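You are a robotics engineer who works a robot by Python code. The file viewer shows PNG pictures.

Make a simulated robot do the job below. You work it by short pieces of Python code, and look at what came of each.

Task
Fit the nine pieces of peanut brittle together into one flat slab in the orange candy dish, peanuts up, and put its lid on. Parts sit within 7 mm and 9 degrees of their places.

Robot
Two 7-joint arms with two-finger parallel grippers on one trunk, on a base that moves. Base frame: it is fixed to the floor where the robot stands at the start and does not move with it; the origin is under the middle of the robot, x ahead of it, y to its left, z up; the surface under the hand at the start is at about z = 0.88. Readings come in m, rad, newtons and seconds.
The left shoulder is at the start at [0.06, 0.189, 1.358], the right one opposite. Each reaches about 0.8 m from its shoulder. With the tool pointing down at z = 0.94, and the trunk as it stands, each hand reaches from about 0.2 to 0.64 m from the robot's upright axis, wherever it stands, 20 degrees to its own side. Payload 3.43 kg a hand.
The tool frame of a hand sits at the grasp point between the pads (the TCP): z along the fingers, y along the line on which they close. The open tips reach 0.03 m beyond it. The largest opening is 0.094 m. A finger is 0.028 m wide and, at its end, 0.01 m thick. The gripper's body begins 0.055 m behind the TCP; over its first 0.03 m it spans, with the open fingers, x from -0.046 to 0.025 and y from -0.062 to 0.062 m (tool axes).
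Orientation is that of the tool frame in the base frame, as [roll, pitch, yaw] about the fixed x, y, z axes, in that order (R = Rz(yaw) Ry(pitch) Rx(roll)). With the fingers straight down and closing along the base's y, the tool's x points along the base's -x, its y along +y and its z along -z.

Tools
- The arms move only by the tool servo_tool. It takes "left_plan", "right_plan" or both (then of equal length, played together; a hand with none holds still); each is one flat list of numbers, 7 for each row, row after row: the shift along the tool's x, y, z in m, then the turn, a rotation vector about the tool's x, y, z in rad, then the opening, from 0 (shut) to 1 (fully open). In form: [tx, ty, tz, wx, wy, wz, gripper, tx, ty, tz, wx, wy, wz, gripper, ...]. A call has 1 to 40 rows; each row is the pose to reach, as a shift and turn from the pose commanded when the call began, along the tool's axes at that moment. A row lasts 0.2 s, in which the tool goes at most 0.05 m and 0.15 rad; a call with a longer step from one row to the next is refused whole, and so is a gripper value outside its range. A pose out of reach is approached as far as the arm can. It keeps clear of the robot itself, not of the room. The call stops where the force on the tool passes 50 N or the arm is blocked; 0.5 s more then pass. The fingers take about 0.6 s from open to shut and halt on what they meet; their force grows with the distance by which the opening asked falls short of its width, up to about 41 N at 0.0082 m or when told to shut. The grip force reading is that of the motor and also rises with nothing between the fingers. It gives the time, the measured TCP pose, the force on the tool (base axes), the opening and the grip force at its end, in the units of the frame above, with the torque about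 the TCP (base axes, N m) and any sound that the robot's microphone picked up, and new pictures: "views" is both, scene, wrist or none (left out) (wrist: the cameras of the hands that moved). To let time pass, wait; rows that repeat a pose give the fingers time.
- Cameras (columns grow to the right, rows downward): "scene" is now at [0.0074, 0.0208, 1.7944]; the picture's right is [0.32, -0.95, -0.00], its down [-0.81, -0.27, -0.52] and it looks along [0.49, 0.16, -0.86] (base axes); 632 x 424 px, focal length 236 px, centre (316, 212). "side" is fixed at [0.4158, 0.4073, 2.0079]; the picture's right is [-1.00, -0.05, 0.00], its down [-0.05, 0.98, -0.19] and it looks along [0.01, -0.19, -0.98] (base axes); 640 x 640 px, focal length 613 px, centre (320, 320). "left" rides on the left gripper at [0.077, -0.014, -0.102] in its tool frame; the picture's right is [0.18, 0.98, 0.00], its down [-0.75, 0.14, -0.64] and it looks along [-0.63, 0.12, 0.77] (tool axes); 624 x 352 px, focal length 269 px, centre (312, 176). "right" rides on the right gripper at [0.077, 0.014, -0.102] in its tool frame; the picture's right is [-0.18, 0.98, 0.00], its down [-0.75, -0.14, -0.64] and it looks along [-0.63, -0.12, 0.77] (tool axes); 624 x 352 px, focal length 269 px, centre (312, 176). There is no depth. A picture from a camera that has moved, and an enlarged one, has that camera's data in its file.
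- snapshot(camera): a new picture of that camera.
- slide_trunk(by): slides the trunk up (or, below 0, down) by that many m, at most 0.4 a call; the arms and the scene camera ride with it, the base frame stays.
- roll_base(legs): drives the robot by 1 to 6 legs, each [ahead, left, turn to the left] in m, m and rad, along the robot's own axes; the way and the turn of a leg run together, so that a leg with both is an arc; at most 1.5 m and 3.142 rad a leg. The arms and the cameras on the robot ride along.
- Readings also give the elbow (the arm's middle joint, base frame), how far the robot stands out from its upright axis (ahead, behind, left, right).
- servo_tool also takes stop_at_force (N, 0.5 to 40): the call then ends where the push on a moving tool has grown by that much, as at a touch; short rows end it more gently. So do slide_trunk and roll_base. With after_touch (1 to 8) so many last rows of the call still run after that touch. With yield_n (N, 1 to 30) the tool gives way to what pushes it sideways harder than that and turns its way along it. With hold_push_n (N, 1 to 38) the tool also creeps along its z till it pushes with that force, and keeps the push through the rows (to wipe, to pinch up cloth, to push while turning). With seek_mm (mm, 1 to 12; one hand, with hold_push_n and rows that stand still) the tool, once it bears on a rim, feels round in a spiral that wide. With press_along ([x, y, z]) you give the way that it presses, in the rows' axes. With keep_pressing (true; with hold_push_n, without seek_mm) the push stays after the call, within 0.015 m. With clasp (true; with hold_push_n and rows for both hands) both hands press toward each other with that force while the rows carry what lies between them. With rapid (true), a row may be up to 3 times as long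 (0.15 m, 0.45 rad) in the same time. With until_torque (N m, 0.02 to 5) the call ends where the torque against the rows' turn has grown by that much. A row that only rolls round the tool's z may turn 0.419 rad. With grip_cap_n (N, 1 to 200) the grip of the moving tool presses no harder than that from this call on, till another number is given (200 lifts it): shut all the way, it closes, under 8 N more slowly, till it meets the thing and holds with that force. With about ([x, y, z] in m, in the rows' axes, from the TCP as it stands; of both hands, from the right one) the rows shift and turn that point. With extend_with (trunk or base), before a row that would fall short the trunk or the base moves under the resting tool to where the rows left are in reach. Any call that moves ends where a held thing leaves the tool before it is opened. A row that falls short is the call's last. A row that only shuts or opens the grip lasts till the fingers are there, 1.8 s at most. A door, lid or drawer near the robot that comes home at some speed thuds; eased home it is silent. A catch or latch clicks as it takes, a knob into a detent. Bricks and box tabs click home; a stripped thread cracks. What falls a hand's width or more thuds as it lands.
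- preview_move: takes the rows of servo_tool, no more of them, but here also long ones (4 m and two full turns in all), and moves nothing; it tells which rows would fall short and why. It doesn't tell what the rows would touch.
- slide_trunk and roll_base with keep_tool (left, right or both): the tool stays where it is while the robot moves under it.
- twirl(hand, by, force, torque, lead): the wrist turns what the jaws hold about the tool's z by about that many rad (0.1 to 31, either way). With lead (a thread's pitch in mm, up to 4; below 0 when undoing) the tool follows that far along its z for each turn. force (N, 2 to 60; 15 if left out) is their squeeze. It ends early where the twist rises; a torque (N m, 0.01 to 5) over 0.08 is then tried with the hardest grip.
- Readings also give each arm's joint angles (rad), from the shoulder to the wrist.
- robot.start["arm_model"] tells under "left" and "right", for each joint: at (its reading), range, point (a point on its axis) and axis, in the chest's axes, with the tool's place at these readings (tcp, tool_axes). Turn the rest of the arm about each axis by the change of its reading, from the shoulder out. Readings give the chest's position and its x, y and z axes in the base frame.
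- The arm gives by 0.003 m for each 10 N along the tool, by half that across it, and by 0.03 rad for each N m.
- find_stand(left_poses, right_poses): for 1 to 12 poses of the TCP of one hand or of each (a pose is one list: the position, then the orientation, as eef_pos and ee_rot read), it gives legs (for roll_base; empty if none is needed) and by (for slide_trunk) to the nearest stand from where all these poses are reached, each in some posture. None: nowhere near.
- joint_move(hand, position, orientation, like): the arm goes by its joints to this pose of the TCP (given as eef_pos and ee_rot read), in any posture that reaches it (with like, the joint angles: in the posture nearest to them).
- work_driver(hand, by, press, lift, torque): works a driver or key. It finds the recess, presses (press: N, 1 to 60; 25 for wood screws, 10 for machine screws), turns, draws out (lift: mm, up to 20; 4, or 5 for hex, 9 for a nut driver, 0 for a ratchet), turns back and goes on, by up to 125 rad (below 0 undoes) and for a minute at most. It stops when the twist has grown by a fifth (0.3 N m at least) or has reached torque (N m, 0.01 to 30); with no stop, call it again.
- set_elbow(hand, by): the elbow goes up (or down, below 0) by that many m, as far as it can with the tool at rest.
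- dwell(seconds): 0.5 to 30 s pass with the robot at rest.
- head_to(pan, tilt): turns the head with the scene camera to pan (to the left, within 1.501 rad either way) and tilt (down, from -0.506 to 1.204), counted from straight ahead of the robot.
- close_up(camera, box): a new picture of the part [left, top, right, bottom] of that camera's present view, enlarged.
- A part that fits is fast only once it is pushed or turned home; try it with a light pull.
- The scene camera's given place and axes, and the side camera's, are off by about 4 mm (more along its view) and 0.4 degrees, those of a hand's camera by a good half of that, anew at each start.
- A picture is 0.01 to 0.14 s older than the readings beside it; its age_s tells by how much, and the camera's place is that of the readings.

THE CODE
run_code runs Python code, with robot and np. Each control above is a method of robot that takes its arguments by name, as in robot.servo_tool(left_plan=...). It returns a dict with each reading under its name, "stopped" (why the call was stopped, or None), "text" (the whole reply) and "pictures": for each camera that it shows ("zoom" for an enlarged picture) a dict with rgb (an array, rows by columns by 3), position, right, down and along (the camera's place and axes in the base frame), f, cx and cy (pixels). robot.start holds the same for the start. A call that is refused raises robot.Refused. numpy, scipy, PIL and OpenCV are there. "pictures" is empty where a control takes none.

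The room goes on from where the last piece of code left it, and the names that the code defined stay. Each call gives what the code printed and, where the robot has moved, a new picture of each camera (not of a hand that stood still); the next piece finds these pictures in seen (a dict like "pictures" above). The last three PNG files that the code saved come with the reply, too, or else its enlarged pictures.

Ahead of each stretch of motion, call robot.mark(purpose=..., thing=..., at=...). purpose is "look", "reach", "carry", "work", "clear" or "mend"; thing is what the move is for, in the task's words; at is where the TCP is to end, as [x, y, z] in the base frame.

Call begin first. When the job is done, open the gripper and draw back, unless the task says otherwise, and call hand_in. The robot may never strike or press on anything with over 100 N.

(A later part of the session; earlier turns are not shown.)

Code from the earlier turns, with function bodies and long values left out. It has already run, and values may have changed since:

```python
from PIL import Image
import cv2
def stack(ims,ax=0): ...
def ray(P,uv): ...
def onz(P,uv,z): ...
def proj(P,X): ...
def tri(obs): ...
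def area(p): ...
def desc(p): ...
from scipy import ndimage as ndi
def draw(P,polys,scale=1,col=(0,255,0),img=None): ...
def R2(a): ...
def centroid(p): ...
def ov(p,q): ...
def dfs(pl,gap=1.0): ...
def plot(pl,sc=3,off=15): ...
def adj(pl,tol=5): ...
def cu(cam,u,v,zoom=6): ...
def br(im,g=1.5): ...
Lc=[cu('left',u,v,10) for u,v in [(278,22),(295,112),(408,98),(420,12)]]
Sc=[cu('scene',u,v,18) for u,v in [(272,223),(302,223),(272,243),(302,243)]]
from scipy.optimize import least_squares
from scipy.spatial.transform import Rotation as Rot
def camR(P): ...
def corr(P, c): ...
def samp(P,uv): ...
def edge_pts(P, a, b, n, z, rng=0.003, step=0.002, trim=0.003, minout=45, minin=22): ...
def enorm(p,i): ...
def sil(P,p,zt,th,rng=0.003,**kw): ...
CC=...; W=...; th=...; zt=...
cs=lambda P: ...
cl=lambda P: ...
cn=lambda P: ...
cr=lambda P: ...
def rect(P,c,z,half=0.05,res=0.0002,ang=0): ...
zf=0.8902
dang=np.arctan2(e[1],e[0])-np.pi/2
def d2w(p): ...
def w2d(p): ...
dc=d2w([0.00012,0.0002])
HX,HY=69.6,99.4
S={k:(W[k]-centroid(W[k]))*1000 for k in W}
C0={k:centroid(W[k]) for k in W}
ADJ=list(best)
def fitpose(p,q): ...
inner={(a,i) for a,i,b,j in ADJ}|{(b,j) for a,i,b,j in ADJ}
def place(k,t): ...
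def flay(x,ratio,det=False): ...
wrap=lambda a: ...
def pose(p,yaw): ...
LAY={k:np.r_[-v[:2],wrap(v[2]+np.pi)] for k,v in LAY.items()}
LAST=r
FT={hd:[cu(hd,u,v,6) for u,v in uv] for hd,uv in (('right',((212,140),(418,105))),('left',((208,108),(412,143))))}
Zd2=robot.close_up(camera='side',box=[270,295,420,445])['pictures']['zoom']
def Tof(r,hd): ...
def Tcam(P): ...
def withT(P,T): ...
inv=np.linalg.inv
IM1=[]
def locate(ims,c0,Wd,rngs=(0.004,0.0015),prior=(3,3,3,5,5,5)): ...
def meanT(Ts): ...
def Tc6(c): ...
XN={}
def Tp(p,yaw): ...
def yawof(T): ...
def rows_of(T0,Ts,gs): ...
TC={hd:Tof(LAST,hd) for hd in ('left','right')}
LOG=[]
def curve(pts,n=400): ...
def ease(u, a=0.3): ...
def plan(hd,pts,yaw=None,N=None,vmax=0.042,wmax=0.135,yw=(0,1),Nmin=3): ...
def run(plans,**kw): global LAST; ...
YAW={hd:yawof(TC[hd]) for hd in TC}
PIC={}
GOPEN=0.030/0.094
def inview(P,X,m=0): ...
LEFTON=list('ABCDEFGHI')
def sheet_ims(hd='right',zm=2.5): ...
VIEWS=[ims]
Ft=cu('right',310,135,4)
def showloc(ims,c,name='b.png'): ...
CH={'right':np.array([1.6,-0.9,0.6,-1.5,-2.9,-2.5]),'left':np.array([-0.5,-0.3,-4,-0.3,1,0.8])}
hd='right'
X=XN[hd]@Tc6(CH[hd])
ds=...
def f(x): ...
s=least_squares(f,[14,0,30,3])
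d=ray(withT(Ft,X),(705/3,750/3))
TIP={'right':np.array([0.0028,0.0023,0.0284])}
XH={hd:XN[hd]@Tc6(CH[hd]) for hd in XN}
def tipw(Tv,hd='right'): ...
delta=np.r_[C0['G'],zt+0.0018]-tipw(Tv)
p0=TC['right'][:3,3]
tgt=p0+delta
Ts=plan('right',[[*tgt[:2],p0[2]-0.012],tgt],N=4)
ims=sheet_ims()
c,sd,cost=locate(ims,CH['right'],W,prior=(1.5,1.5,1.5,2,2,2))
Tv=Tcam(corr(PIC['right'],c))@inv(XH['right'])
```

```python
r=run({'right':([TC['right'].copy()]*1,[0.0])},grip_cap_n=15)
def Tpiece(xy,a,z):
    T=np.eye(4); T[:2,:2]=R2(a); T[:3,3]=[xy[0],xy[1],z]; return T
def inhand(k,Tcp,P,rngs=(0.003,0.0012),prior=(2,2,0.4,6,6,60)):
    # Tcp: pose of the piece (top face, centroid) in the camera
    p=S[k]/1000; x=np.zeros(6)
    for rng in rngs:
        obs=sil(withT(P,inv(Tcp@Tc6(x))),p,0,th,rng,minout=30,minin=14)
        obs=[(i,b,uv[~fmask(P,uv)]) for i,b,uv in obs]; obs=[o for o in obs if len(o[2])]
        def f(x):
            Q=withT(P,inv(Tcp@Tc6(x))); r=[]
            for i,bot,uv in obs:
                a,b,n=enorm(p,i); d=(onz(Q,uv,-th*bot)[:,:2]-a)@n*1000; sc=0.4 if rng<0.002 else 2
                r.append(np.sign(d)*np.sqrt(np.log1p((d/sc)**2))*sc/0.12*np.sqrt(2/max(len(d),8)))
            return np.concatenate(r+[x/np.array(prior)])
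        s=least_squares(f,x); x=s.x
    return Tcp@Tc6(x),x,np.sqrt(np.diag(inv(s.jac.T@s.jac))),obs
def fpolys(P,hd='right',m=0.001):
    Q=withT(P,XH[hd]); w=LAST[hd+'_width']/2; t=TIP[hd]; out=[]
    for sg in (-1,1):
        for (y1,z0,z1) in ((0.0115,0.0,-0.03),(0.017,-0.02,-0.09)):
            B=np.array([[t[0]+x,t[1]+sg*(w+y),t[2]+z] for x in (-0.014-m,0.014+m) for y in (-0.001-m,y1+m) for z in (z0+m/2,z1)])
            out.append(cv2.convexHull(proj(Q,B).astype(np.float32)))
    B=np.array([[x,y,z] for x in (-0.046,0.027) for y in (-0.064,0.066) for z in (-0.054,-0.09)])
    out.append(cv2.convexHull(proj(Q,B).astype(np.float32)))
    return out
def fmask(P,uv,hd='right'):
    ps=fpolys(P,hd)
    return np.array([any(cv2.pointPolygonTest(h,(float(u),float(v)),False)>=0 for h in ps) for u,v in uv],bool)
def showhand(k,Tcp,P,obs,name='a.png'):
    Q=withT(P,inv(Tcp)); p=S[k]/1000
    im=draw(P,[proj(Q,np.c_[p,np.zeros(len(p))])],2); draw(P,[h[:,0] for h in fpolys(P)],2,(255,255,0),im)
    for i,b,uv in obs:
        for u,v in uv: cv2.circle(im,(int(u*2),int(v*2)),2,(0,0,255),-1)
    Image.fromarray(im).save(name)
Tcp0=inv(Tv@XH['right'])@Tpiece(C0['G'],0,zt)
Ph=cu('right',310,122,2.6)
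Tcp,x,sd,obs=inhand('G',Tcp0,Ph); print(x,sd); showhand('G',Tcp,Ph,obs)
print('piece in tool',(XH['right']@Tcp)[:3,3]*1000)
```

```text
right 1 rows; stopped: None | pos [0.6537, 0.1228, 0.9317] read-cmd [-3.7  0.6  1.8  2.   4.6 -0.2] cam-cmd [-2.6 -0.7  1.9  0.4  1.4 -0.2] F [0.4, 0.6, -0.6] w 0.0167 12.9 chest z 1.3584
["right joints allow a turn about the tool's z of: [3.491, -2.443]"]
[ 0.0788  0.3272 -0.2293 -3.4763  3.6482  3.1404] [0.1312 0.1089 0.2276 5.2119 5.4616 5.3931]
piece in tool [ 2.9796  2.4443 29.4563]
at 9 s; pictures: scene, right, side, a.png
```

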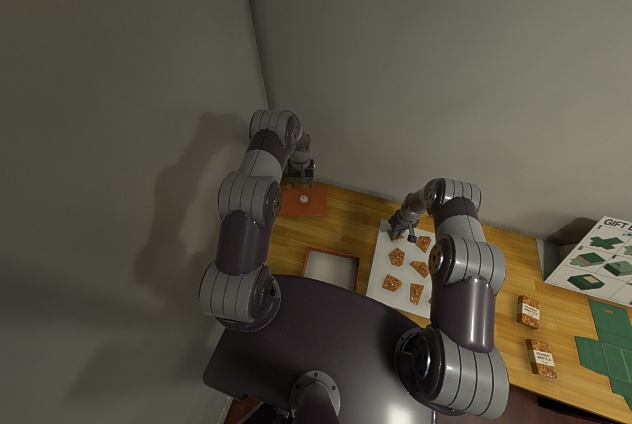

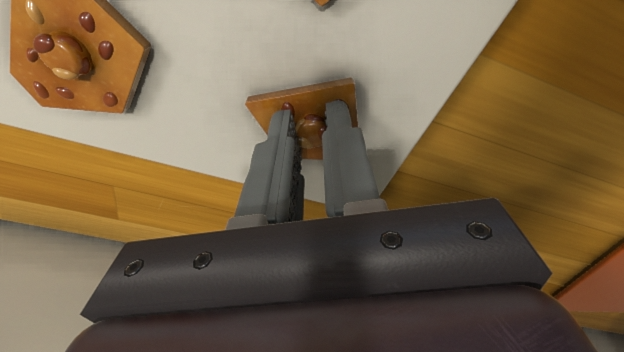

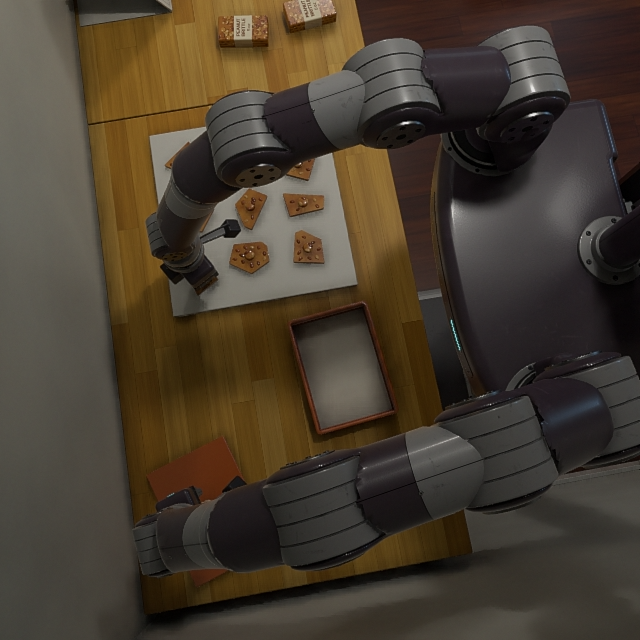

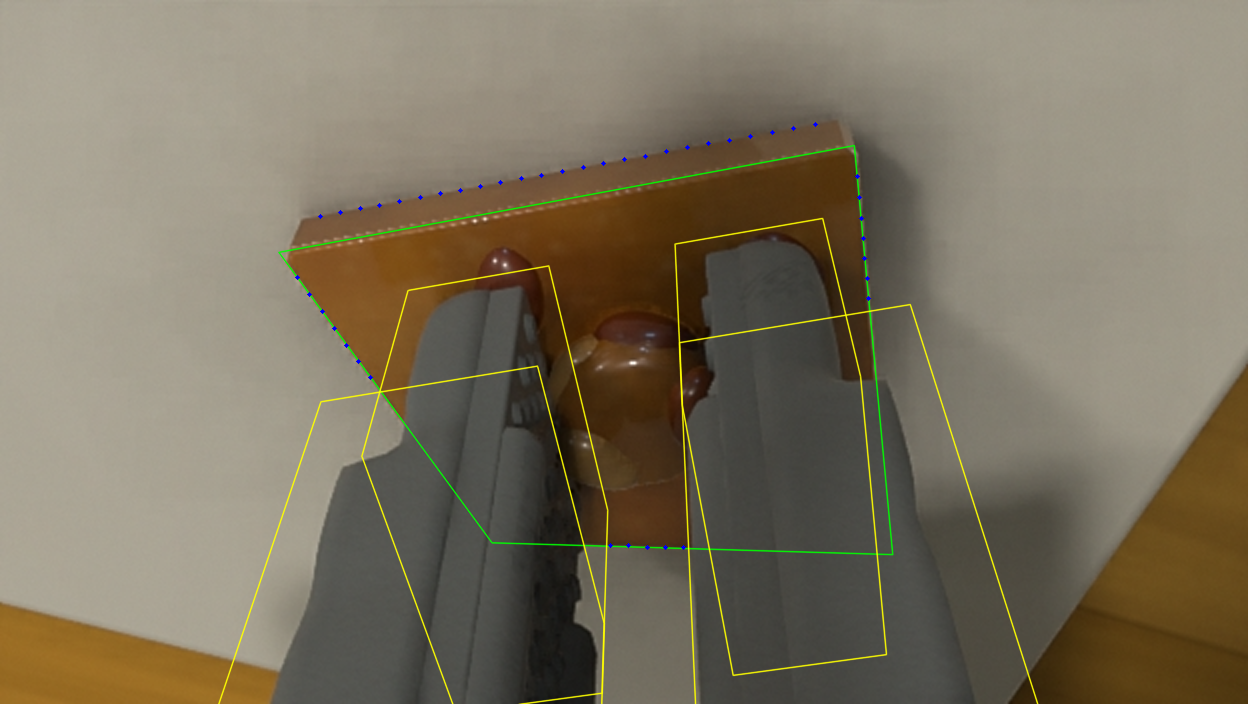

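```python
from scipy.optimize import minimize
ORDER=list('GDFHBCEAI'); PLACED={}
def gaps(k,t,others):
    p=place(k,t); g={}
    for i in range(len(p)):
        if (k,i) in inner: continue
        p0,p1,n=enorm(p,i); n=np.round(n); h=HX if n[0] else HY
        g['w'+('x' if n[0] else 'y')]=np.array([h-p0@n,h-p1@n])
    for a,i,b,j in ADJ:
        if b==k: a,i,b,j=b,j,a,i
        if a==k and b in others:
            p0,p1,n=enorm(p,i); q0,q1,_=enorm(place(b,others[b]),j); g[b]=np.array([(q1-p0)@n,(q0-p0)@n])
    return g
def replan(gmin=0.7):
    todo=[k for k in ORDER if k not in PLACED]; n=len(todo)
    def cons(x):
        x=x.reshape(n,5); oth=dict(PLACED); r=[]
        for k,v in zip(todo,x):
            t=LAY[k]+[v[0],v[1],0]
            r+=[np.concatenate(list(gaps(k,t,oth).values()))-gmin, np.concatenate(list(gaps(k,t+[v[2],v[3],0],oth).values()))-v[4]]
            oth[k]=t
        return np.concatenate(r)
    obj=lambda x:np.exp(-1.5*x.reshape(n,5)[:,4]).sum()*10+0.003*(x.reshape(n,5)[:,:4]**2).sum()
    s=minimize(obj,np.tile([0,0,0,0,1.],n),constraints={'type':'ineq','fun':cons},bounds=[(-4,4),(-4,4),(-2.5,2.5),(-2.5,2.5),(0,3)]*n,method='SLSQP')
    x=s.x.reshape(n,5)
    return {k:(LAY[k]+[v[0],v[1],0],v[2:4],v[4]) for k,v in zip(todo,x)}
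TG=replan()
for k in TG: print(k,(TG[k][0]-LAY[k])[:2].round(1),TG[k][1].round(1),round(TG[k][2],2))
TH=0.008
def carry(k,Tcp,ztop=0.932):
    Ttp=XH['right']@Tcp; Tw=TC['right']@Ttp
    t,o,_=TG[k]; turn=wrap(LAY[k][2]+dang); turn+=wrap(t[2]+dang-np.arctan2(Tw[1,0],Tw[0,0])-turn); yp=YAW['right']+turn
    want=np.r_[d2w((t[:2]+o)/1000),ztop]
    tgt=want-(Tp([0,0,0],yp)@Ttp)[:3,3]; p0=TC['right'][:3,3]
    u=(tgt-p0)[:2]; u/=np.linalg.norm(u)
    Ts=plan('right',[[*p0[:2],0.975],[*(p0[:2]+0.06*u),0.99],[*(tgt[:2]-0.05*u),0.99],[*tgt[:2],0.982],tgt],yp,yw=(0.08,0.95))
    gs=[0.0]*len(Ts)
    pv=robot.preview_move(right_plan=rows_of(TC['right'],Ts,gs))['text']
    if not pv.startswith('every'): print(pv); return None
    robot.mark(purpose='carry',thing='piece of peanut brittle to its place in the candy dish',at=[float(tgt[0]),float(tgt[1]),0.928])
    if k in LEFTON: LEFTON.remove(k)
    return run({'right':(Ts,gs)})
r=carry('G',Tcp)
Ph=cu('right',310,122,2.6)
Tcp2,x,sd,obs=inhand('G',Tcp,Ph); print(x,sd); showhand('G',Tcp2,Ph,obs)
```

```text
G [0.4 0.3] [-2.3 -2.3] 3.0
D [0.5 0.4] [-1.2 -2.3] 3.0
F [-0.4 -0.1] [ 1.2 -2.5] 1.9
H [0.3 0.9] [-1.  -2.5] 1.7
B [0.6 1.1] [ 0.  -2.5] 1.72
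C [-0.2 -0.4] [1. 1.] 1.72
E [-0.  -0.5] [-0.1  0.5] 1.17
A [0.4 1.5] [-1.  -1.4] 1.73
I [0.1 0.1] [0.1 0.1] 1.79
right 21 rows; stopped: None | pos [0.395, 0.3593, 0.9636] read-cmd [-1.7 -0.6  2.1 -0.5  1.5  3.8] cam-cmd [-2.9 -0.7  2.1 -0.2  4.7  4.4] F [0.2, 0.1, -0.2] w 0.0167 12.6 chest z 1.3578
["right joints allow a turn about the tool's z of: [0.524, -5.236]"]
[-0.0497  0.1556 -0.025  -4.1395  3.2826  4.2962] [0.1488 0.1363 0.2612 5.4745 5.477  6.9474]
at 13 s; pictures: scene, right, side, a.png
```

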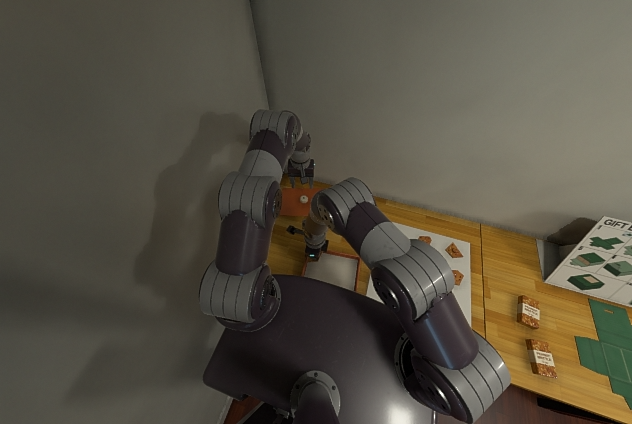

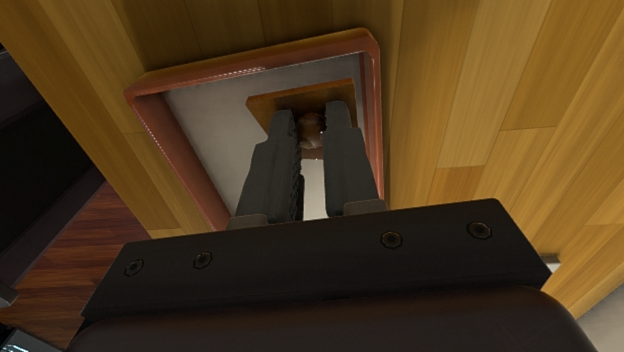

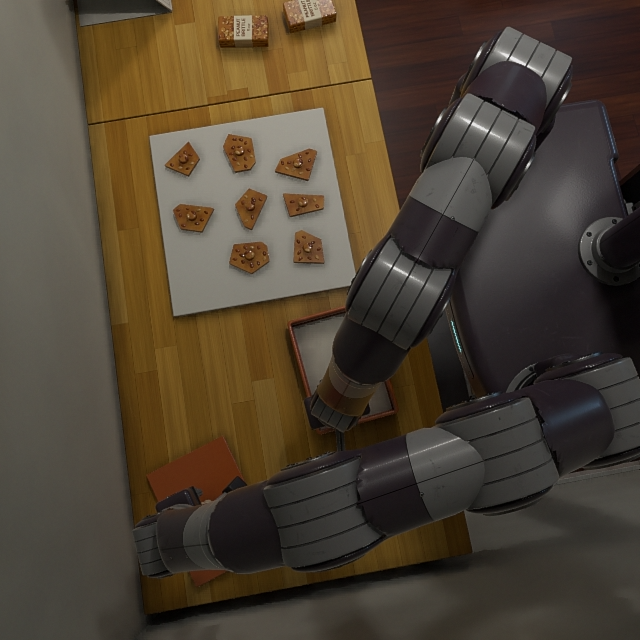

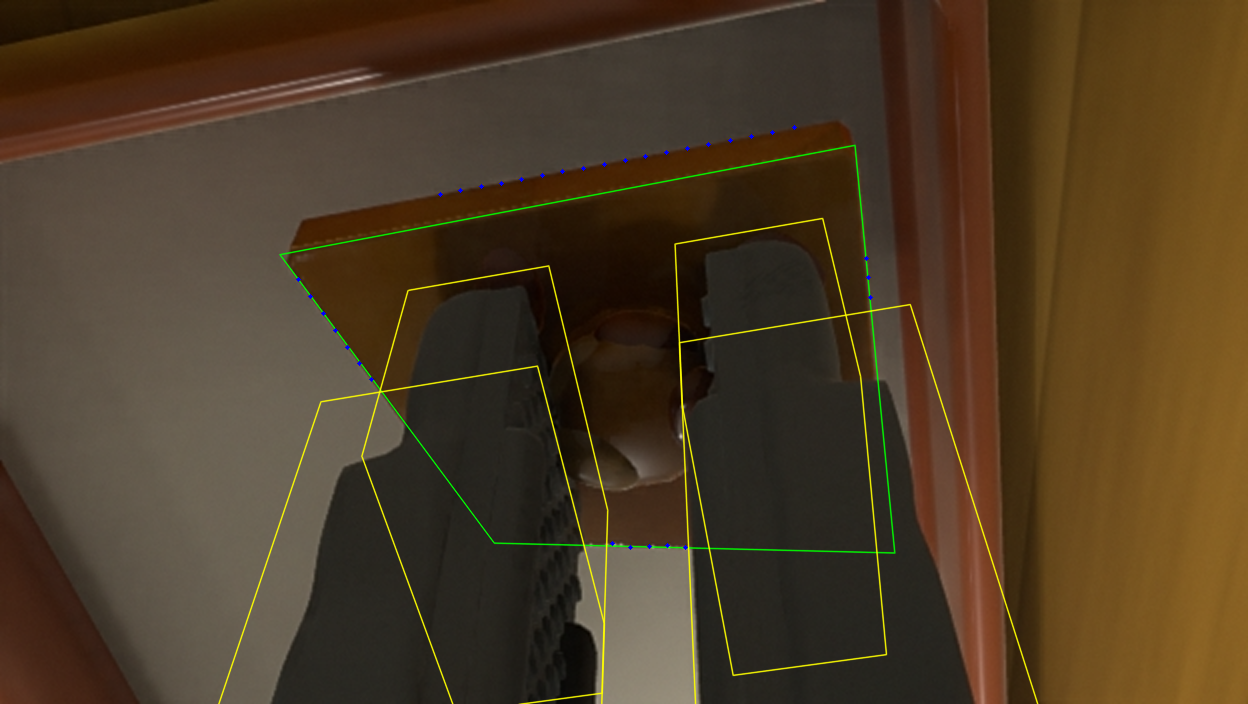

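```python
DP=dict(x=dc[0]*1000,y=dc[1]*1000,a=dang*1000,LX=66.44,LY=96.27,zf=zf*1000,RX=72.65,RY=102.4,zc=911.5,rho=3.0)
def dish_lines(cam,D):
    R=R2(D['a']/1000); c=np.array([D['x'],D['y']])/1000; out={}
    for j,(n0,L,Rr,Lo) in enumerate((((1,0),'LX','RX','LY'),((0,1),'LY','RY','LX'),((-1,0),'LX','RX','LY'),((0,-1),'LY','RY','LX'))):
        n=R@n0; e=np.array([-n[1],n[0]]); h=D[Lo]/1000-0.002
        cs_,cz=(cam[:2]-c)@n,cam[2]; rc=np.array([D[Rr],D['zc']])/1000; rho=D['rho']/1000
        v=rc-[cs_,cz]; dist=np.linalg.norm(v); v/=dist; pn=np.array([-v[1],v[0]]); sa=rho/dist; ca=np.sqrt(1-sa*sa)
        to=rc+rho*(pn*ca-v*sa); ti=rc+rho*(-pn*ca-v*sa)
        seg=lambda s,z,sg:(c+n*s-e*h,c+n*s+e*h,n*sg,z)
        sfl=cs_+(ti[0]-cs_)*(D['zf']/1000-cz)/(ti[1]-cz)
        out[('liner',j)]=seg(D[L]/1000,D['zf']/1000,-1)+(sfl>D[L]/1000+0.0008,)
        out[('in',j)]=seg(ti[0],ti[1],-1)+(sfl<D[L]/1000-0.0008,)
        out[('out',j)]=seg(to[0],to[1],1)+(cs_<rc[0],)
    return out
def strip_pts(P,a,b,n,z,rng,occ,seg=0.005,mode='gr',thr=0.08):
    L=np.linalg.norm(b-a); N=max(1,int(L/seg)); ds=0.00005; s=np.arange(-rng-0.0012,rng+0.0012,ds); out=[]
    for j in range(N):
        ts=(j+np.linspace(0.05,0.95,9))/N
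        XY=a+(b-a)*ts[:,None,None]+s[None,:,None]*n; X=np.concatenate([XY,np.full(XY.shape[:2]+(1,),z)],-1)
        cor=X[[0,0,-1,-1],[0,-1,0,-1]]
        if not inview(P,cor,2).all(): continue
        UV=proj(P,X); m=len(s)//2
        if occ and any(cv2.pointPolygonTest(h,(float(u),float(v)),False)>=0 for h in occ for u,v in UV[[0,0,-1,-1,4],[m-25,m+25,m-25,m+25,m]]): continue
        c=cv2.remap(P['rgb'].astype(np.float32),(UV[...,0]-0.5).astype(np.float32),(UV[...,1]-0.5).astype(np.float32),cv2.INTER_LINEAR).mean(0)
        if mode=='gr':
            g=c[:,1]/(c[:,0]+2); d=ndi.gaussian_filter1d(g,5,order=1)
            t=24+np.argmax(d[24:-24])
            if t in(24,len(s)-25) or g[t+8:t+20].mean()-g[t-20:t-8].mean()<thr: continue
            l=c[:,1]-c[:,0]*(g[t+8:t+20].mean()+g[t-20:t-8].mean())/2
            lo,hi=l[t-16:t-9].mean(),l[t+10:t+17].mean()
            x=t-9.5+np.clip((hi-l[t-9:t+10])/(hi-lo),0,1).sum()
        else:
            d=np.linalg.norm(ndi.gaussian_filter1d(np.sqrt(c+5),3,axis=0,order=1),axis=1); t=24+np.argmax(d[24:-24]); x=t
            if t in(24,len(s)-25) or d[t]<thr: continue
        out.append([np.interp(x,np.arange(len(s)),UV[4,:,0]),np.interp(x,np.arange(len(s)),UV[4,:,1])])
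    return np.array(out).reshape(-1,2)
def prism(Q,p,z,m=0.0):
    X=np.r_[np.c_[p,np.full(len(p),z)],np.c_[p,np.full(len(p),z-TH)]]
    d=(X-Q['position'])@Q['along']
    if (d<0.01).all(): return None
    X=X+np.maximum(0,0.01-d)[:,None]*Q['along']
    return cv2.convexHull(proj(Q,X).astype(np.float32))
def occl(P,Q,held,hd='right'):
    o=fpolys(P,hd) if hd else []
    if held: o.append(prism(withT(P,inv(held[1])),S[held[0]]/1000,0))
    return o
def dish_obs(P,Q,D,rng,occ):
    op=[h for h in (prism(Q,d2w(place(k,t)/1000),zf+TH) for k,t in PLACED.items()) if h is not None]
    ob=[]
    for key,(a,b,n,z,ok) in dish_lines(Q['position'],D).items():
        if ok:
            uv=strip_pts(Q,a,b,n,z,rng,occ+(op if key[0]=='liner' else []))
            if len(uv): ob.append((key,uv))
    return ob
def dish_res(Q,D,ob):
    Ls_=dish_lines(Q['position'],D)
    return [(onz(Q,uv,Ls_[key][3])[:,:2]-Ls_[key][0])@Ls_[key][2]*1000 for key,uv in ob]
rob=lambda d,sc:np.sign(d)*np.sqrt(np.log1p((d/sc)**2))*sc
def wide(hd='right'): return [cu(hd,u,v,2) for u,v in ((156,88),(468,88),(312,170))]
Wd=wide(); occs=[occl(P,None,('G',Tcp2)) for P in Wd]
fixed=[cs(Zd2)]+[cl(P) for P in Lc]+[cn(P) for P in Sc]
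cw=CH['right'].copy(); keys=list(DP); D0=dict(DP)
for rng in (0.004,0.0015,0.001):
    obF=[dish_obs(Q,Q,DP,0.0015,[]) for Q in fixed]; obW=[dish_obs(P,corr(P,cw),DP,rng,o) for P,o in zip(Wd,occs)]
    def f(x,det=False):
        D=dict(zip(keys,x[:10])); r=[]
        for j,(Q,ob) in enumerate(zip(fixed,obF)):
            if j>0: Q=dict(Q); Q['position']=Q['position']+(x[16:19] if j<5 else x[19:22])/1000
            r+=dish_res(Q,D,ob)
        for P,ob in zip(Wd,obW): r+=dish_res(corr(P,x[10:16]),D,ob)
        if det: return r
        return np.concatenate([rob(d,0.3 if rng<0.002 else 2)/0.12*np.sqrt(2/max(len(d),5)) for d in r]+[(x[10:16]-CH['right'])/[1.5,1.5,1.5,2,2,2],x[16:22]/0.5,(x[:10]-np.array(list(D0.values())))/[1,1,5,.5,.5,1,.5,.5,1.5,0.3]])
    s=least_squares(f,np.r_[list(DP.values()),cw,np.zeros(6)]); DP=dict(zip(keys,s.x[:10])); cw=s.x[10:16]
print({k:round(float(v),2) for k,v in DP.items()},s.x[10:]); print(np.sqrt(np.diag(inv(s.jac.T@s.jac))))
print([(key,len(d),round(float(np.median(d)),2)) for (key,uv),d in zip(sum(obF+obW,[]),f(s.x,True))])
def showdish(Ps,c,obs,name='a.png',g=1.8,held=None):
    o=[]
    for P,ob in zip(Ps,obs):
        Q=corr(P,c); im=br(P['rgb'],g).copy()
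        for key,(a,b,n,z,ok) in dish_lines(Q['position'],DP).items():
            X=np.c_[a+(b-a)*np.linspace(0,1,40)[:,None],np.full(40,z)]; X=X[inview(Q,X)]
            if ok and len(X)>1: draw(P,[proj(Q,X[[0,-1]])],1,(0,255,0),im)
        for key,uv in ob:
            for u,v in uv: cv2.circle(im,(int(u),int(v)),2,(0,0,255),-1)
        o.append(im)
    while len(o)%2: o.append(o[0]*0)
    Image.fromarray(np.vstack([np.hstack(o[i:i+2]) for i in range(0,len(o),2)])).save(name)
showdish(Wd,cw,obW)
```

```text
{'x': 381.54, 'y': 278.91, 'a': 318.13, 'LX': 66.74, 'LY': 96.5, 'zf': 889.51, 'RX': 72.54, 'RY': 102.36, 'zc': 911.48, 'rho': 2.77} [-1.5464  2.8281  2.8057 -3.4389 -5.9479 -0.627   0.2796  0.0233 -0.1259  0.2716  0.1123  0.2307]
[0.0625 0.0831 0.3473 0.068  0.0668 0.4706 0.0594 0.1124 0.4955 0.1038 0.3905 0.4226 0.3413 1.563  1.7019 1.2954 0.1534 0.1169 0.3352 0.2654 0.1992 0.3764]
[(('liner', 0), 30, -0.02), (('liner', 1), 22, -0.93), (('liner', 2), 37, 0.15), (('out', 2), 31, 0.37), (('liner', 3), 25, -0.01), (('out', 3), 4, -0.01), (('liner', 3), 4, 0.14), (('out', 3), 3, 0.25), (('liner', 0), 11, 0.05), (('out', 0), 10, -0.01), (('liner', 3), 5, 0.14), (('out', 3), 7, 0.16), (('liner', 0), 9, 0.0), (('out', 0), 10, 0.04), (('liner', 1), 4, 0.0), (('out', 1), 5, -0.07), (('liner', 1), 7, -0.04), (('out', 1), 6, 0.03), (('liner', 0), 22, -0.01), (('out', 0), 22, -0.05), (('liner', 1), 14, -0.16), (('out', 1), 17, -0.09), (('liner', 0), 22, -0.04), (('out', 0), 19, -0.04), (('liner', 3), 14, 0.01), (('liner', 1), 14, -0.09), (('out', 1), 13, -0.12), (('in', 2), 24, 0.01), (('in', 2), 19, -0.02), (('liner', 3), 15, -0.05), (('in', 1), 16, 0.03), (('liner', 2), 15, 0.04), (('out', 2), 10, 0.16), (('liner', 0), 8, -0.15), (('out', 0), 13, -0.11), (('in', 1), 4, -0.12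), (('liner', 0), 3, -0.12), (('out', 0), 10, -0.1), (('in', 1), 2, 0.3), (('liner', 2), 21, -0.01), (('out', 2), 14, -0.04)]
at 13 s; pictures: a.png
```

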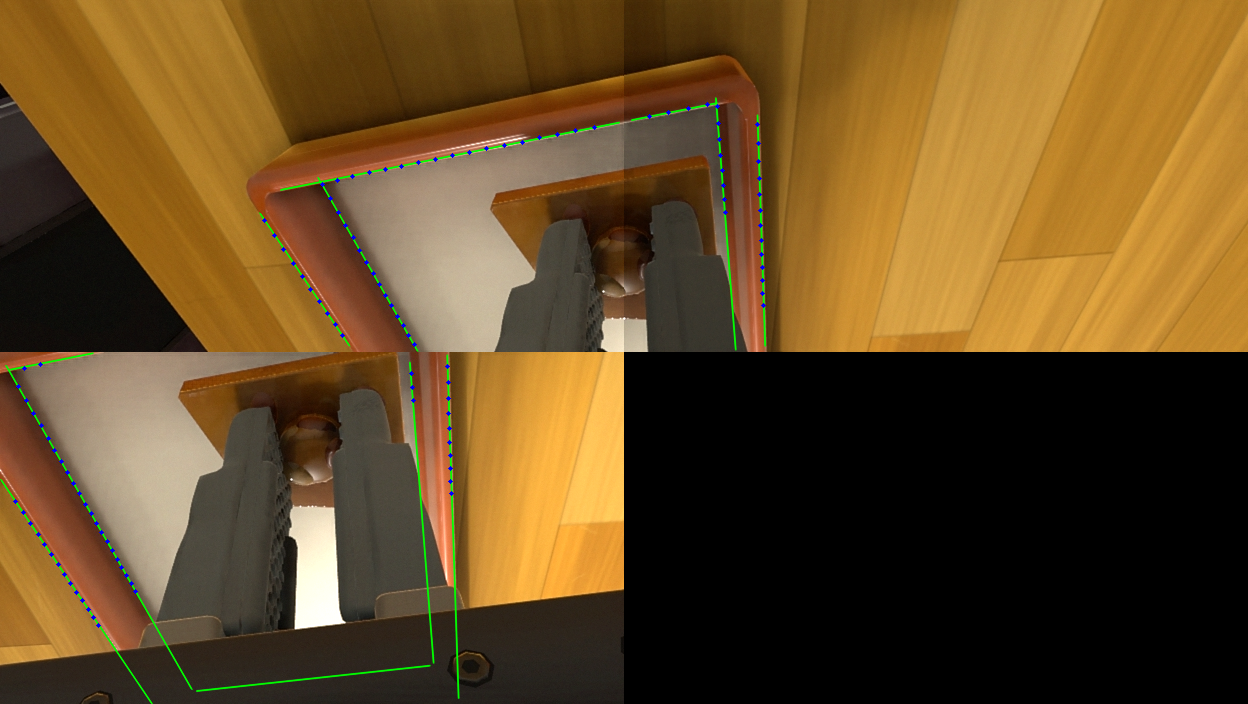

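```python
dc=np.array([DP['x'],DP['y']])/1000; dang=DP['a']/1000; zf=DP['zf']/1000
CAL=[(Tcam(PIC['right']),Tcam(corr(PIC['right'],cw)))]
def report(k,Tw):
    t=np.r_[w2d(Tw[:3,3])*1000,np.arctan2(Tw[1,0],Tw[0,0])-dang]; t[2]=LAY[k][2]+wrap(t[2]-LAY[k][2])
    print(k,'off target',(t[:2]-TG[k][0][:2]).round(2),'deg',round(np.degrees(t[2]-TG[k][0][2]),2),'insertion offset',TG[k][1].round(2),'bottom over floor',round((Tw[2,3]-TH-zf)*1000,2),'tilt',np.degrees(Tw[:2,2]).round(2))
    print('   gaps',{a:b.round(1).tolist() for a,b in gaps(k,t,PLACED).items()})
    return t
Tcp=Tcp2; Tw=Tcam(corr(PIC['right'],cw))@Tcp; t=report('G',Tw)
def cmd_for(k,Tw,xy,ang,hb):
    # commanded pose that puts the piece at xy (dish mm), angle ang, its bottom hb over the floor
    da=wrap(ang+dang-np.arctan2(Tw[1,0],Tw[0,0])); off=(TC['right']@XH['right']@Tcp)[:3,3]-TC['right'][:3,3]
    d=np.r_[d2w(np.asarray(xy)/1000),zf+TH+hb]-Tw[:3,3]; d[:2]+=off[:2]-R2(da)@off[:2]
    return TC['right'][:3,3]+d,YAW['right']+da
def lower(k,Tw,hb=0.0105):
    t,o,_=TG[k]; p,y=cmd_for(k,Tw,t[:2]+o,t[2],hb); p0=TC['right'][:3,3]; y0=YAW['right']
    Ts=[Tp([*(p0+(p-p0)*a)[:2],p0[2]+(p[2]-p0[2])*b],y0+(y-y0)*a) for a,b in ((0.6,0.1),(1,0.3),(1,0.6),(1,0.85),(1,1))]
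    return run({'right':(Ts,[0.0]*5)},stop_at_force=4)
def piece_obs(P,Q,rng,occ):
    ob=[]
    for m,t in PLACED.items():
        p=d2w(place(m,t)/1000)
        op=[h for h in (prism(Q,d2w(place(j,u)/1000),zf+TH) for j,u in PLACED.items() if j!=m) if h is not None]
        for a_,i,b_,j in ADJ+[(b,j,a,i) for a,i,b,j in ADJ]:
            if a_!=m or b_ in PLACED: continue
            a,b,n=enorm(p,i); bot=(Q['position'][:2]-a)@n>0; e=(b-a)/np.linalg.norm(b-a)*0.002; z=zf+TH-0.0003-th*bot
            uv=strip_pts(Q,a+e,b-e,n,z,rng,occ+op,seg=0.004)
            if len(uv): ob.append(((m,i),a,n,z,uv))
    return ob
WOFF=np.zeros(3)
def see(k,show=True):
    global Tcp,Tw,cw,Wd,Ph
    Ph=cu('right',310,122,2.2)
    try:
        T2,x,sd,obs=inhand(k,Tcp,Ph,rngs=(0.0012,0.001),prior=(0.3,0.3,0.15,3,3,10)); print('in hand change',x.round(2),sum(len(o[2]) for o in obs)); Tcp=T2
    except Exception as e: print('inhand',e); obs=[]
    showhand(k,Tcp,Ph,obs,'b.png')
    Wd=wide(); occs=[occl(P,None,(k,Tcp)) for P in Wd]
    c0=CH['right'].copy(); c0[:3]+=camR(Wd[0]).T@WOFF*1000; cw=c0.copy()
    for rng in (0.004,0.0015,0.001):
        obW=[dish_obs(P,corr(P,cw),DP,rng,o) for P,o in zip(Wd,occs)]; obP=[piece_obs(P,corr(P,cw),rng,o) for P,o in zip(Wd,occs)]
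        def f(x,det=False):
            r=[]
            for P,ob,op in zip(Wd,obW,obP):
                Q=corr(P,x); r+=dish_res(Q,DP,ob); r+=[(onz(Q,uv,z)[:,:2]-a)@n*1000 for key,a,n,z,uv in op]
            if det: return r
            return np.concatenate([rob(d,0.3 if rng<0.002 else 1.5)/0.15*np.sqrt(2/max(len(d),5)) for d in r]+[(x-c0)/[1.5,1.5,1.0,2,2,2]])
        s=least_squares(f,cw); cw=s.x
    allob=[ob+[(o[0],o[4]) for o in op] for ob,op in zip(obW,obP)]
    print('cam',(cw-c0).round(2),[(key,len(d),round(float(np.median(d)),2)) for (key,uv),d in zip(sum(allob,[]),f(s.x,True))])
    Tw=Tcam(corr(Wd[0],cw))@Tcp
    J=np.array([((Tcam(corr(Wd[0],cw+e))@Tcp)[:3,3]-Tw[:3,3])*1000 for e in np.eye(6)]).T
    print('sd',np.sqrt(np.diag(J@inv(s.jac.T@s.jac)@J.T)).round(2),'vis-cmd',((Tw-TC['right']@XH['right']@Tcp)[:3,3]*1000).round(2))
    CAL.append((Tcam(Wd[0]),Tcam(corr(Wd[0],cw))))
    showdish(Wd,cw,allob); return report(k,Tw)
# refit the hand-eye correction together with the offset of my table model
for ims in [[(k,P) for c_,k,P in IM1 if c_=='right']]+VIEWS:
    c,sd,cost=locate(ims,CH['right'],W,prior=(2,2,2,2,2,2)); CAL.append((Tcam(ims[0][1]),Tcam(corr(ims[0][1],c))))
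def recal():
    global WOFF
    tipc=inv(XH['right'])@np.r_[TIP['right'],1]
    def f(x):
        r=[]
        for A,B in CAL:
            M=A@Tc6(x[:6]); r+=list((((M-B)@tipc)[:3]*1000+x[6:9])/0.6)+list(Rot.from_matrix(M[:3,:3].T@B[:3,:3]).as_rotvec()*1000/2)
        r+=list(((XN['right']@Tc6(x[:6])@tipc)[:3]*1000-[0,0,30])/1.0)
        return r
    s=least_squares(f,np.r_[CH['right'],WOFF*1000]); CH['right']=s.x[:6]; WOFF=s.x[6:]/1000
    XH['right']=XN['right']@Tc6(CH['right']); TIP['right']=(XH['right']@tipc)[:3]
    print('CH',CH['right'].round(2),'WOFF',s.x[6:].round(2),'TIP',(TIP['right']*1000).round(2),'rms',(s.fun[:-3].reshape(-1,6).std(0)*[.6,.6,.6,2,2,2]).round(2))
recal()
r=lower('G',Tw,0.006); t=see('G')
```

```text
G off target [-9.4  -6.03] deg 0.22 insertion offset [-2.3 -2.3] bottom over floor 37.43 tilt [ 0.58 -0.33]
   gaps {'wx': [10.0, 10.2], 'wy': [6.7, 6.9]}
CH [ 1.49  0.53  3.97 -2.33 -3.96 -1.64] WOFF [-3.43 -0.93  1.97] TIP [-0.46  1.44 30.01] rms [1.02 0.72 0.47 0.94 1.17 0.67]
right 5 rows; stopped: None | pos [0.3996, 0.3683, 0.9329] read-cmd [-2.7  2.6  2.9 -2.9  6.  -0.3] cam-cmd [-1.3  1.2  3.3 -1.8  4.6 -0.9] F [-0.4, -0.2, -0.4] w 0.0167 12.1 chest z 1.3577
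["right joints allow a turn about the tool's z of: [0.524, -5.236]"]
in hand change [-0.05 -0.22 -0.02 -0.36  0.27  2.12] 9
cam [-1.82  1.39  0.06 -0.7  -1.16  0.42] [(('in', 1), 10, -0.02), (('liner', 2), 7, 0.09), (('out', 2), 4, 0.1), (('out', 0), 6, -0.01), (('out', 0), 6, -0.0), (('in', 1), 8, -0.03), (('liner', 2), 12, 0.01)]
sd [0.08 0.13 0.22] vis-cmd [-6.73 -1.2   6.15]
G off target [-2.65 -0.91] deg -0.12 insertion offset [-2.3 -2.3] bottom over floor 7.55 tilt [ 0.57 -0.29]
   gaps {'wx': [3.4, 3.3], 'wy': [1.7, 1.5]}
at 15 s; pictures: scene, right, side, b.png, a.png
```

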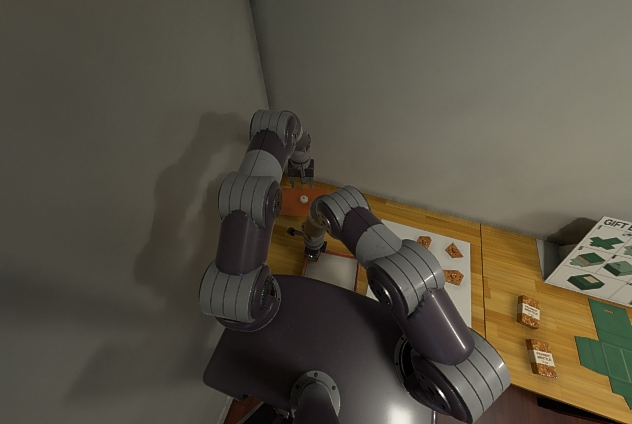

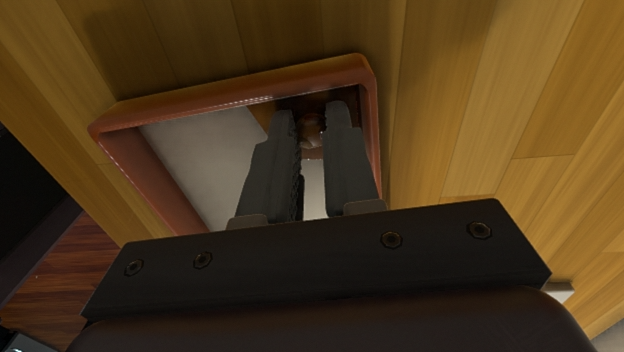

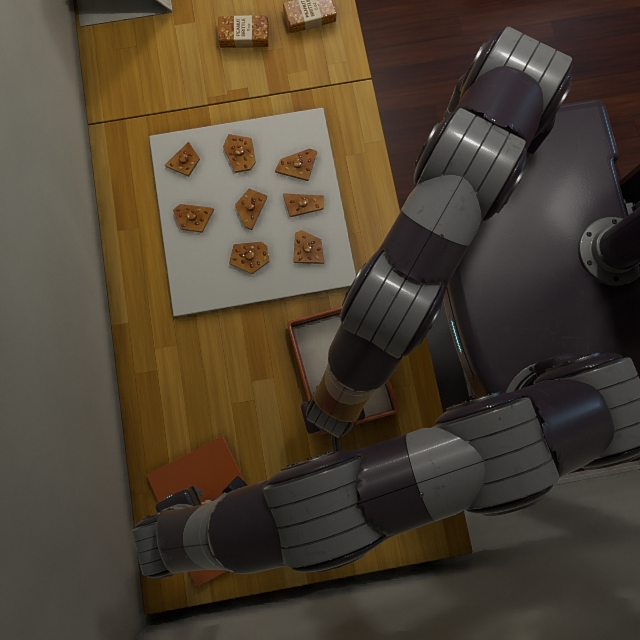

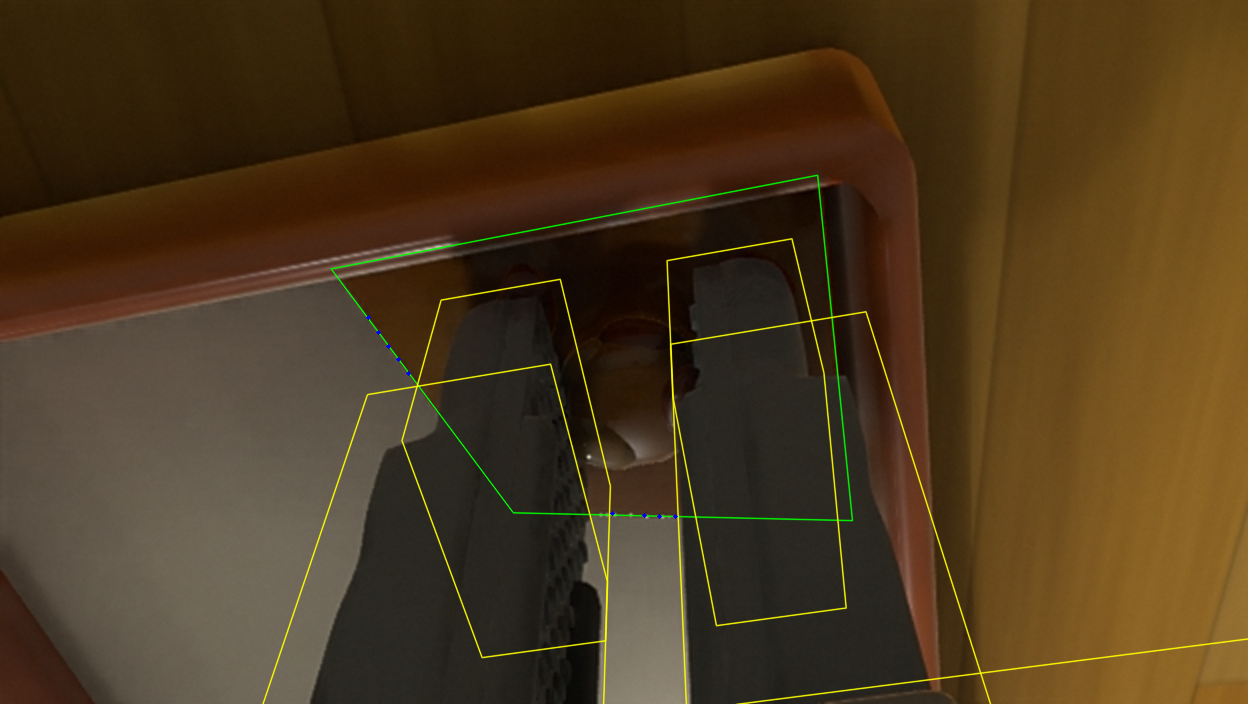

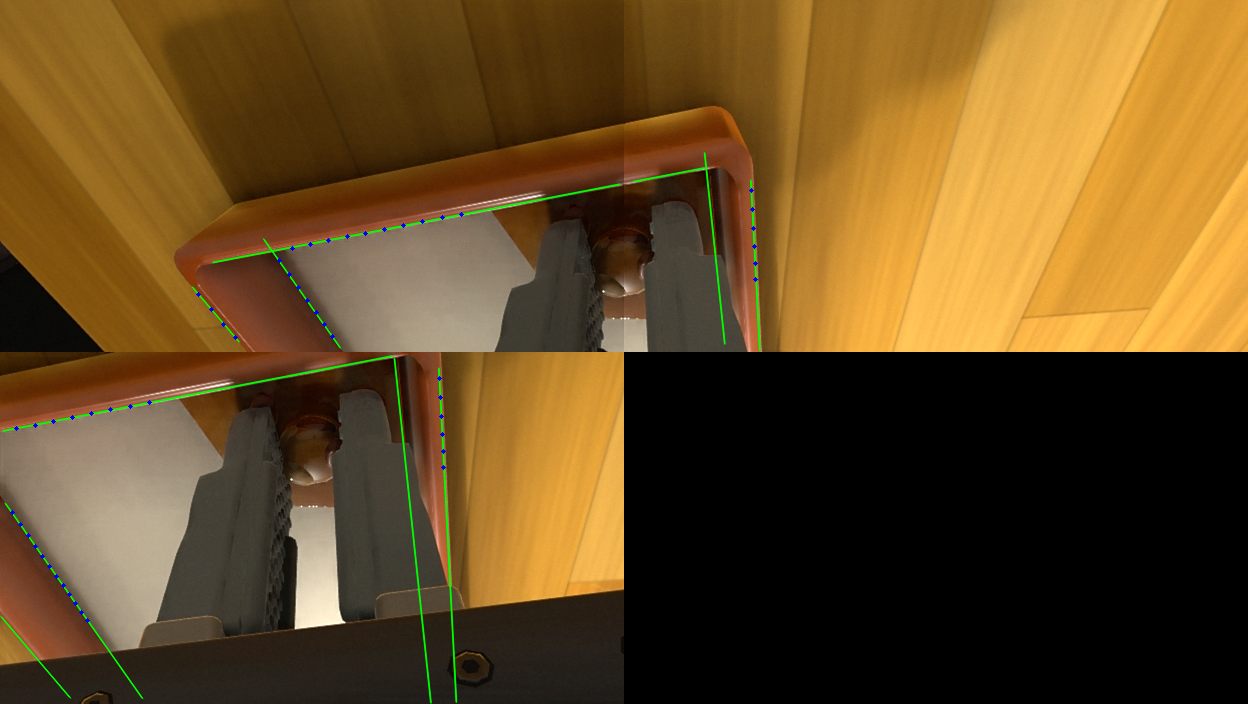

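```python
def resync(hd,Tk0,Tc0):
    # after a stop the commanded pose is where the tool stopped: carry over the former offset
    Tk=LOG[-1][3]; TC[hd][:3,3]=Tc0[:3,3]+Tk[:3,3]-Tk0[:3,3]
def setdown(k,Tw,via=None,final=None,hb=-0.0008):
    t,o,_=TG[k]; fin=t[:2] if final is None else final; h0=Tw[2,3]-TH-zf
    cur=w2d(Tw[:3,3])*1000; via=(cur+fin)/2 if via is None else via
    Ts=[]
    for xy,h in ((via,max(h0-0.001,0.005) if h0>0.009 else h0-0.002),(via if h0>0.009 else fin,0.006 if h0>0.009 else 0.003),(fin,0.002),(fin,hb)):
        p,y=cmd_for(k,Tw,xy,t[2],h); Ts.append(Tp(p,y))
    Tk0,Tc0=LOG[-1][3],TC['right'].copy()
    r=run({'right':(Ts,[0.0]*len(Ts))},stop_at_force=5)
    if r['stopped']: resync('right',Tk0,Tc0)
    return r
r=setdown('G',Tw); t=see('G')
```

```text
right 4 rows; stopped: stopped in row 4 (right hand): the force on the tool changed by as much as was asked; the commanded pose now lies on the row's line, as far along as the tool got | pos [0.4038, 0.3676, 0.9259] read-cmd [-0.7  0.2  4.2 -1.   6.6 -2.5] cam-cmd [-1.7  0.1  3.8 -2.2  3.5 -3.2] F [-0.3, -0.8, 0.2] w 0.0167 12.0 chest z 1.3577
["right joints allow a turn about the tool's z of: [0.524, -5.236]", "stopped in row 4 (right hand): the force on the tool changed by as much as was asked; the commanded pose now lies on the row's line, as far along as the tool got"]
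in hand change [ 0.01  0.06  0.01  0.19 -0.08 -2.08] 8
cam [-0.72  1.32 -0.08  0.09 -0.48  0.14] [(('in', 1), 12, -0.01), (('liner', 2), 6, 0.1), (('out', 2), 2, 0.12), (('out', 0), 1, -0.01), (('out', 0), 1, -0.04), (('in', 1), 8, -0.04), (('liner', 2), 7, -0.05)]
sd [0.13 0.16 0.26] vis-cmd [-5.54 -0.84  6.15]
G off target [ 0.6  -1.05] deg -0.22 insertion offset [-2.3 -2.3] bottom over floor -0.29 tilt [ 0.49 -0.3 ]
   gaps {'wx': [0.2, 0.0], 'wy': [1.9, 1.6]}
at 17 s; pictures: scene, right, side, b.png, a.png
```

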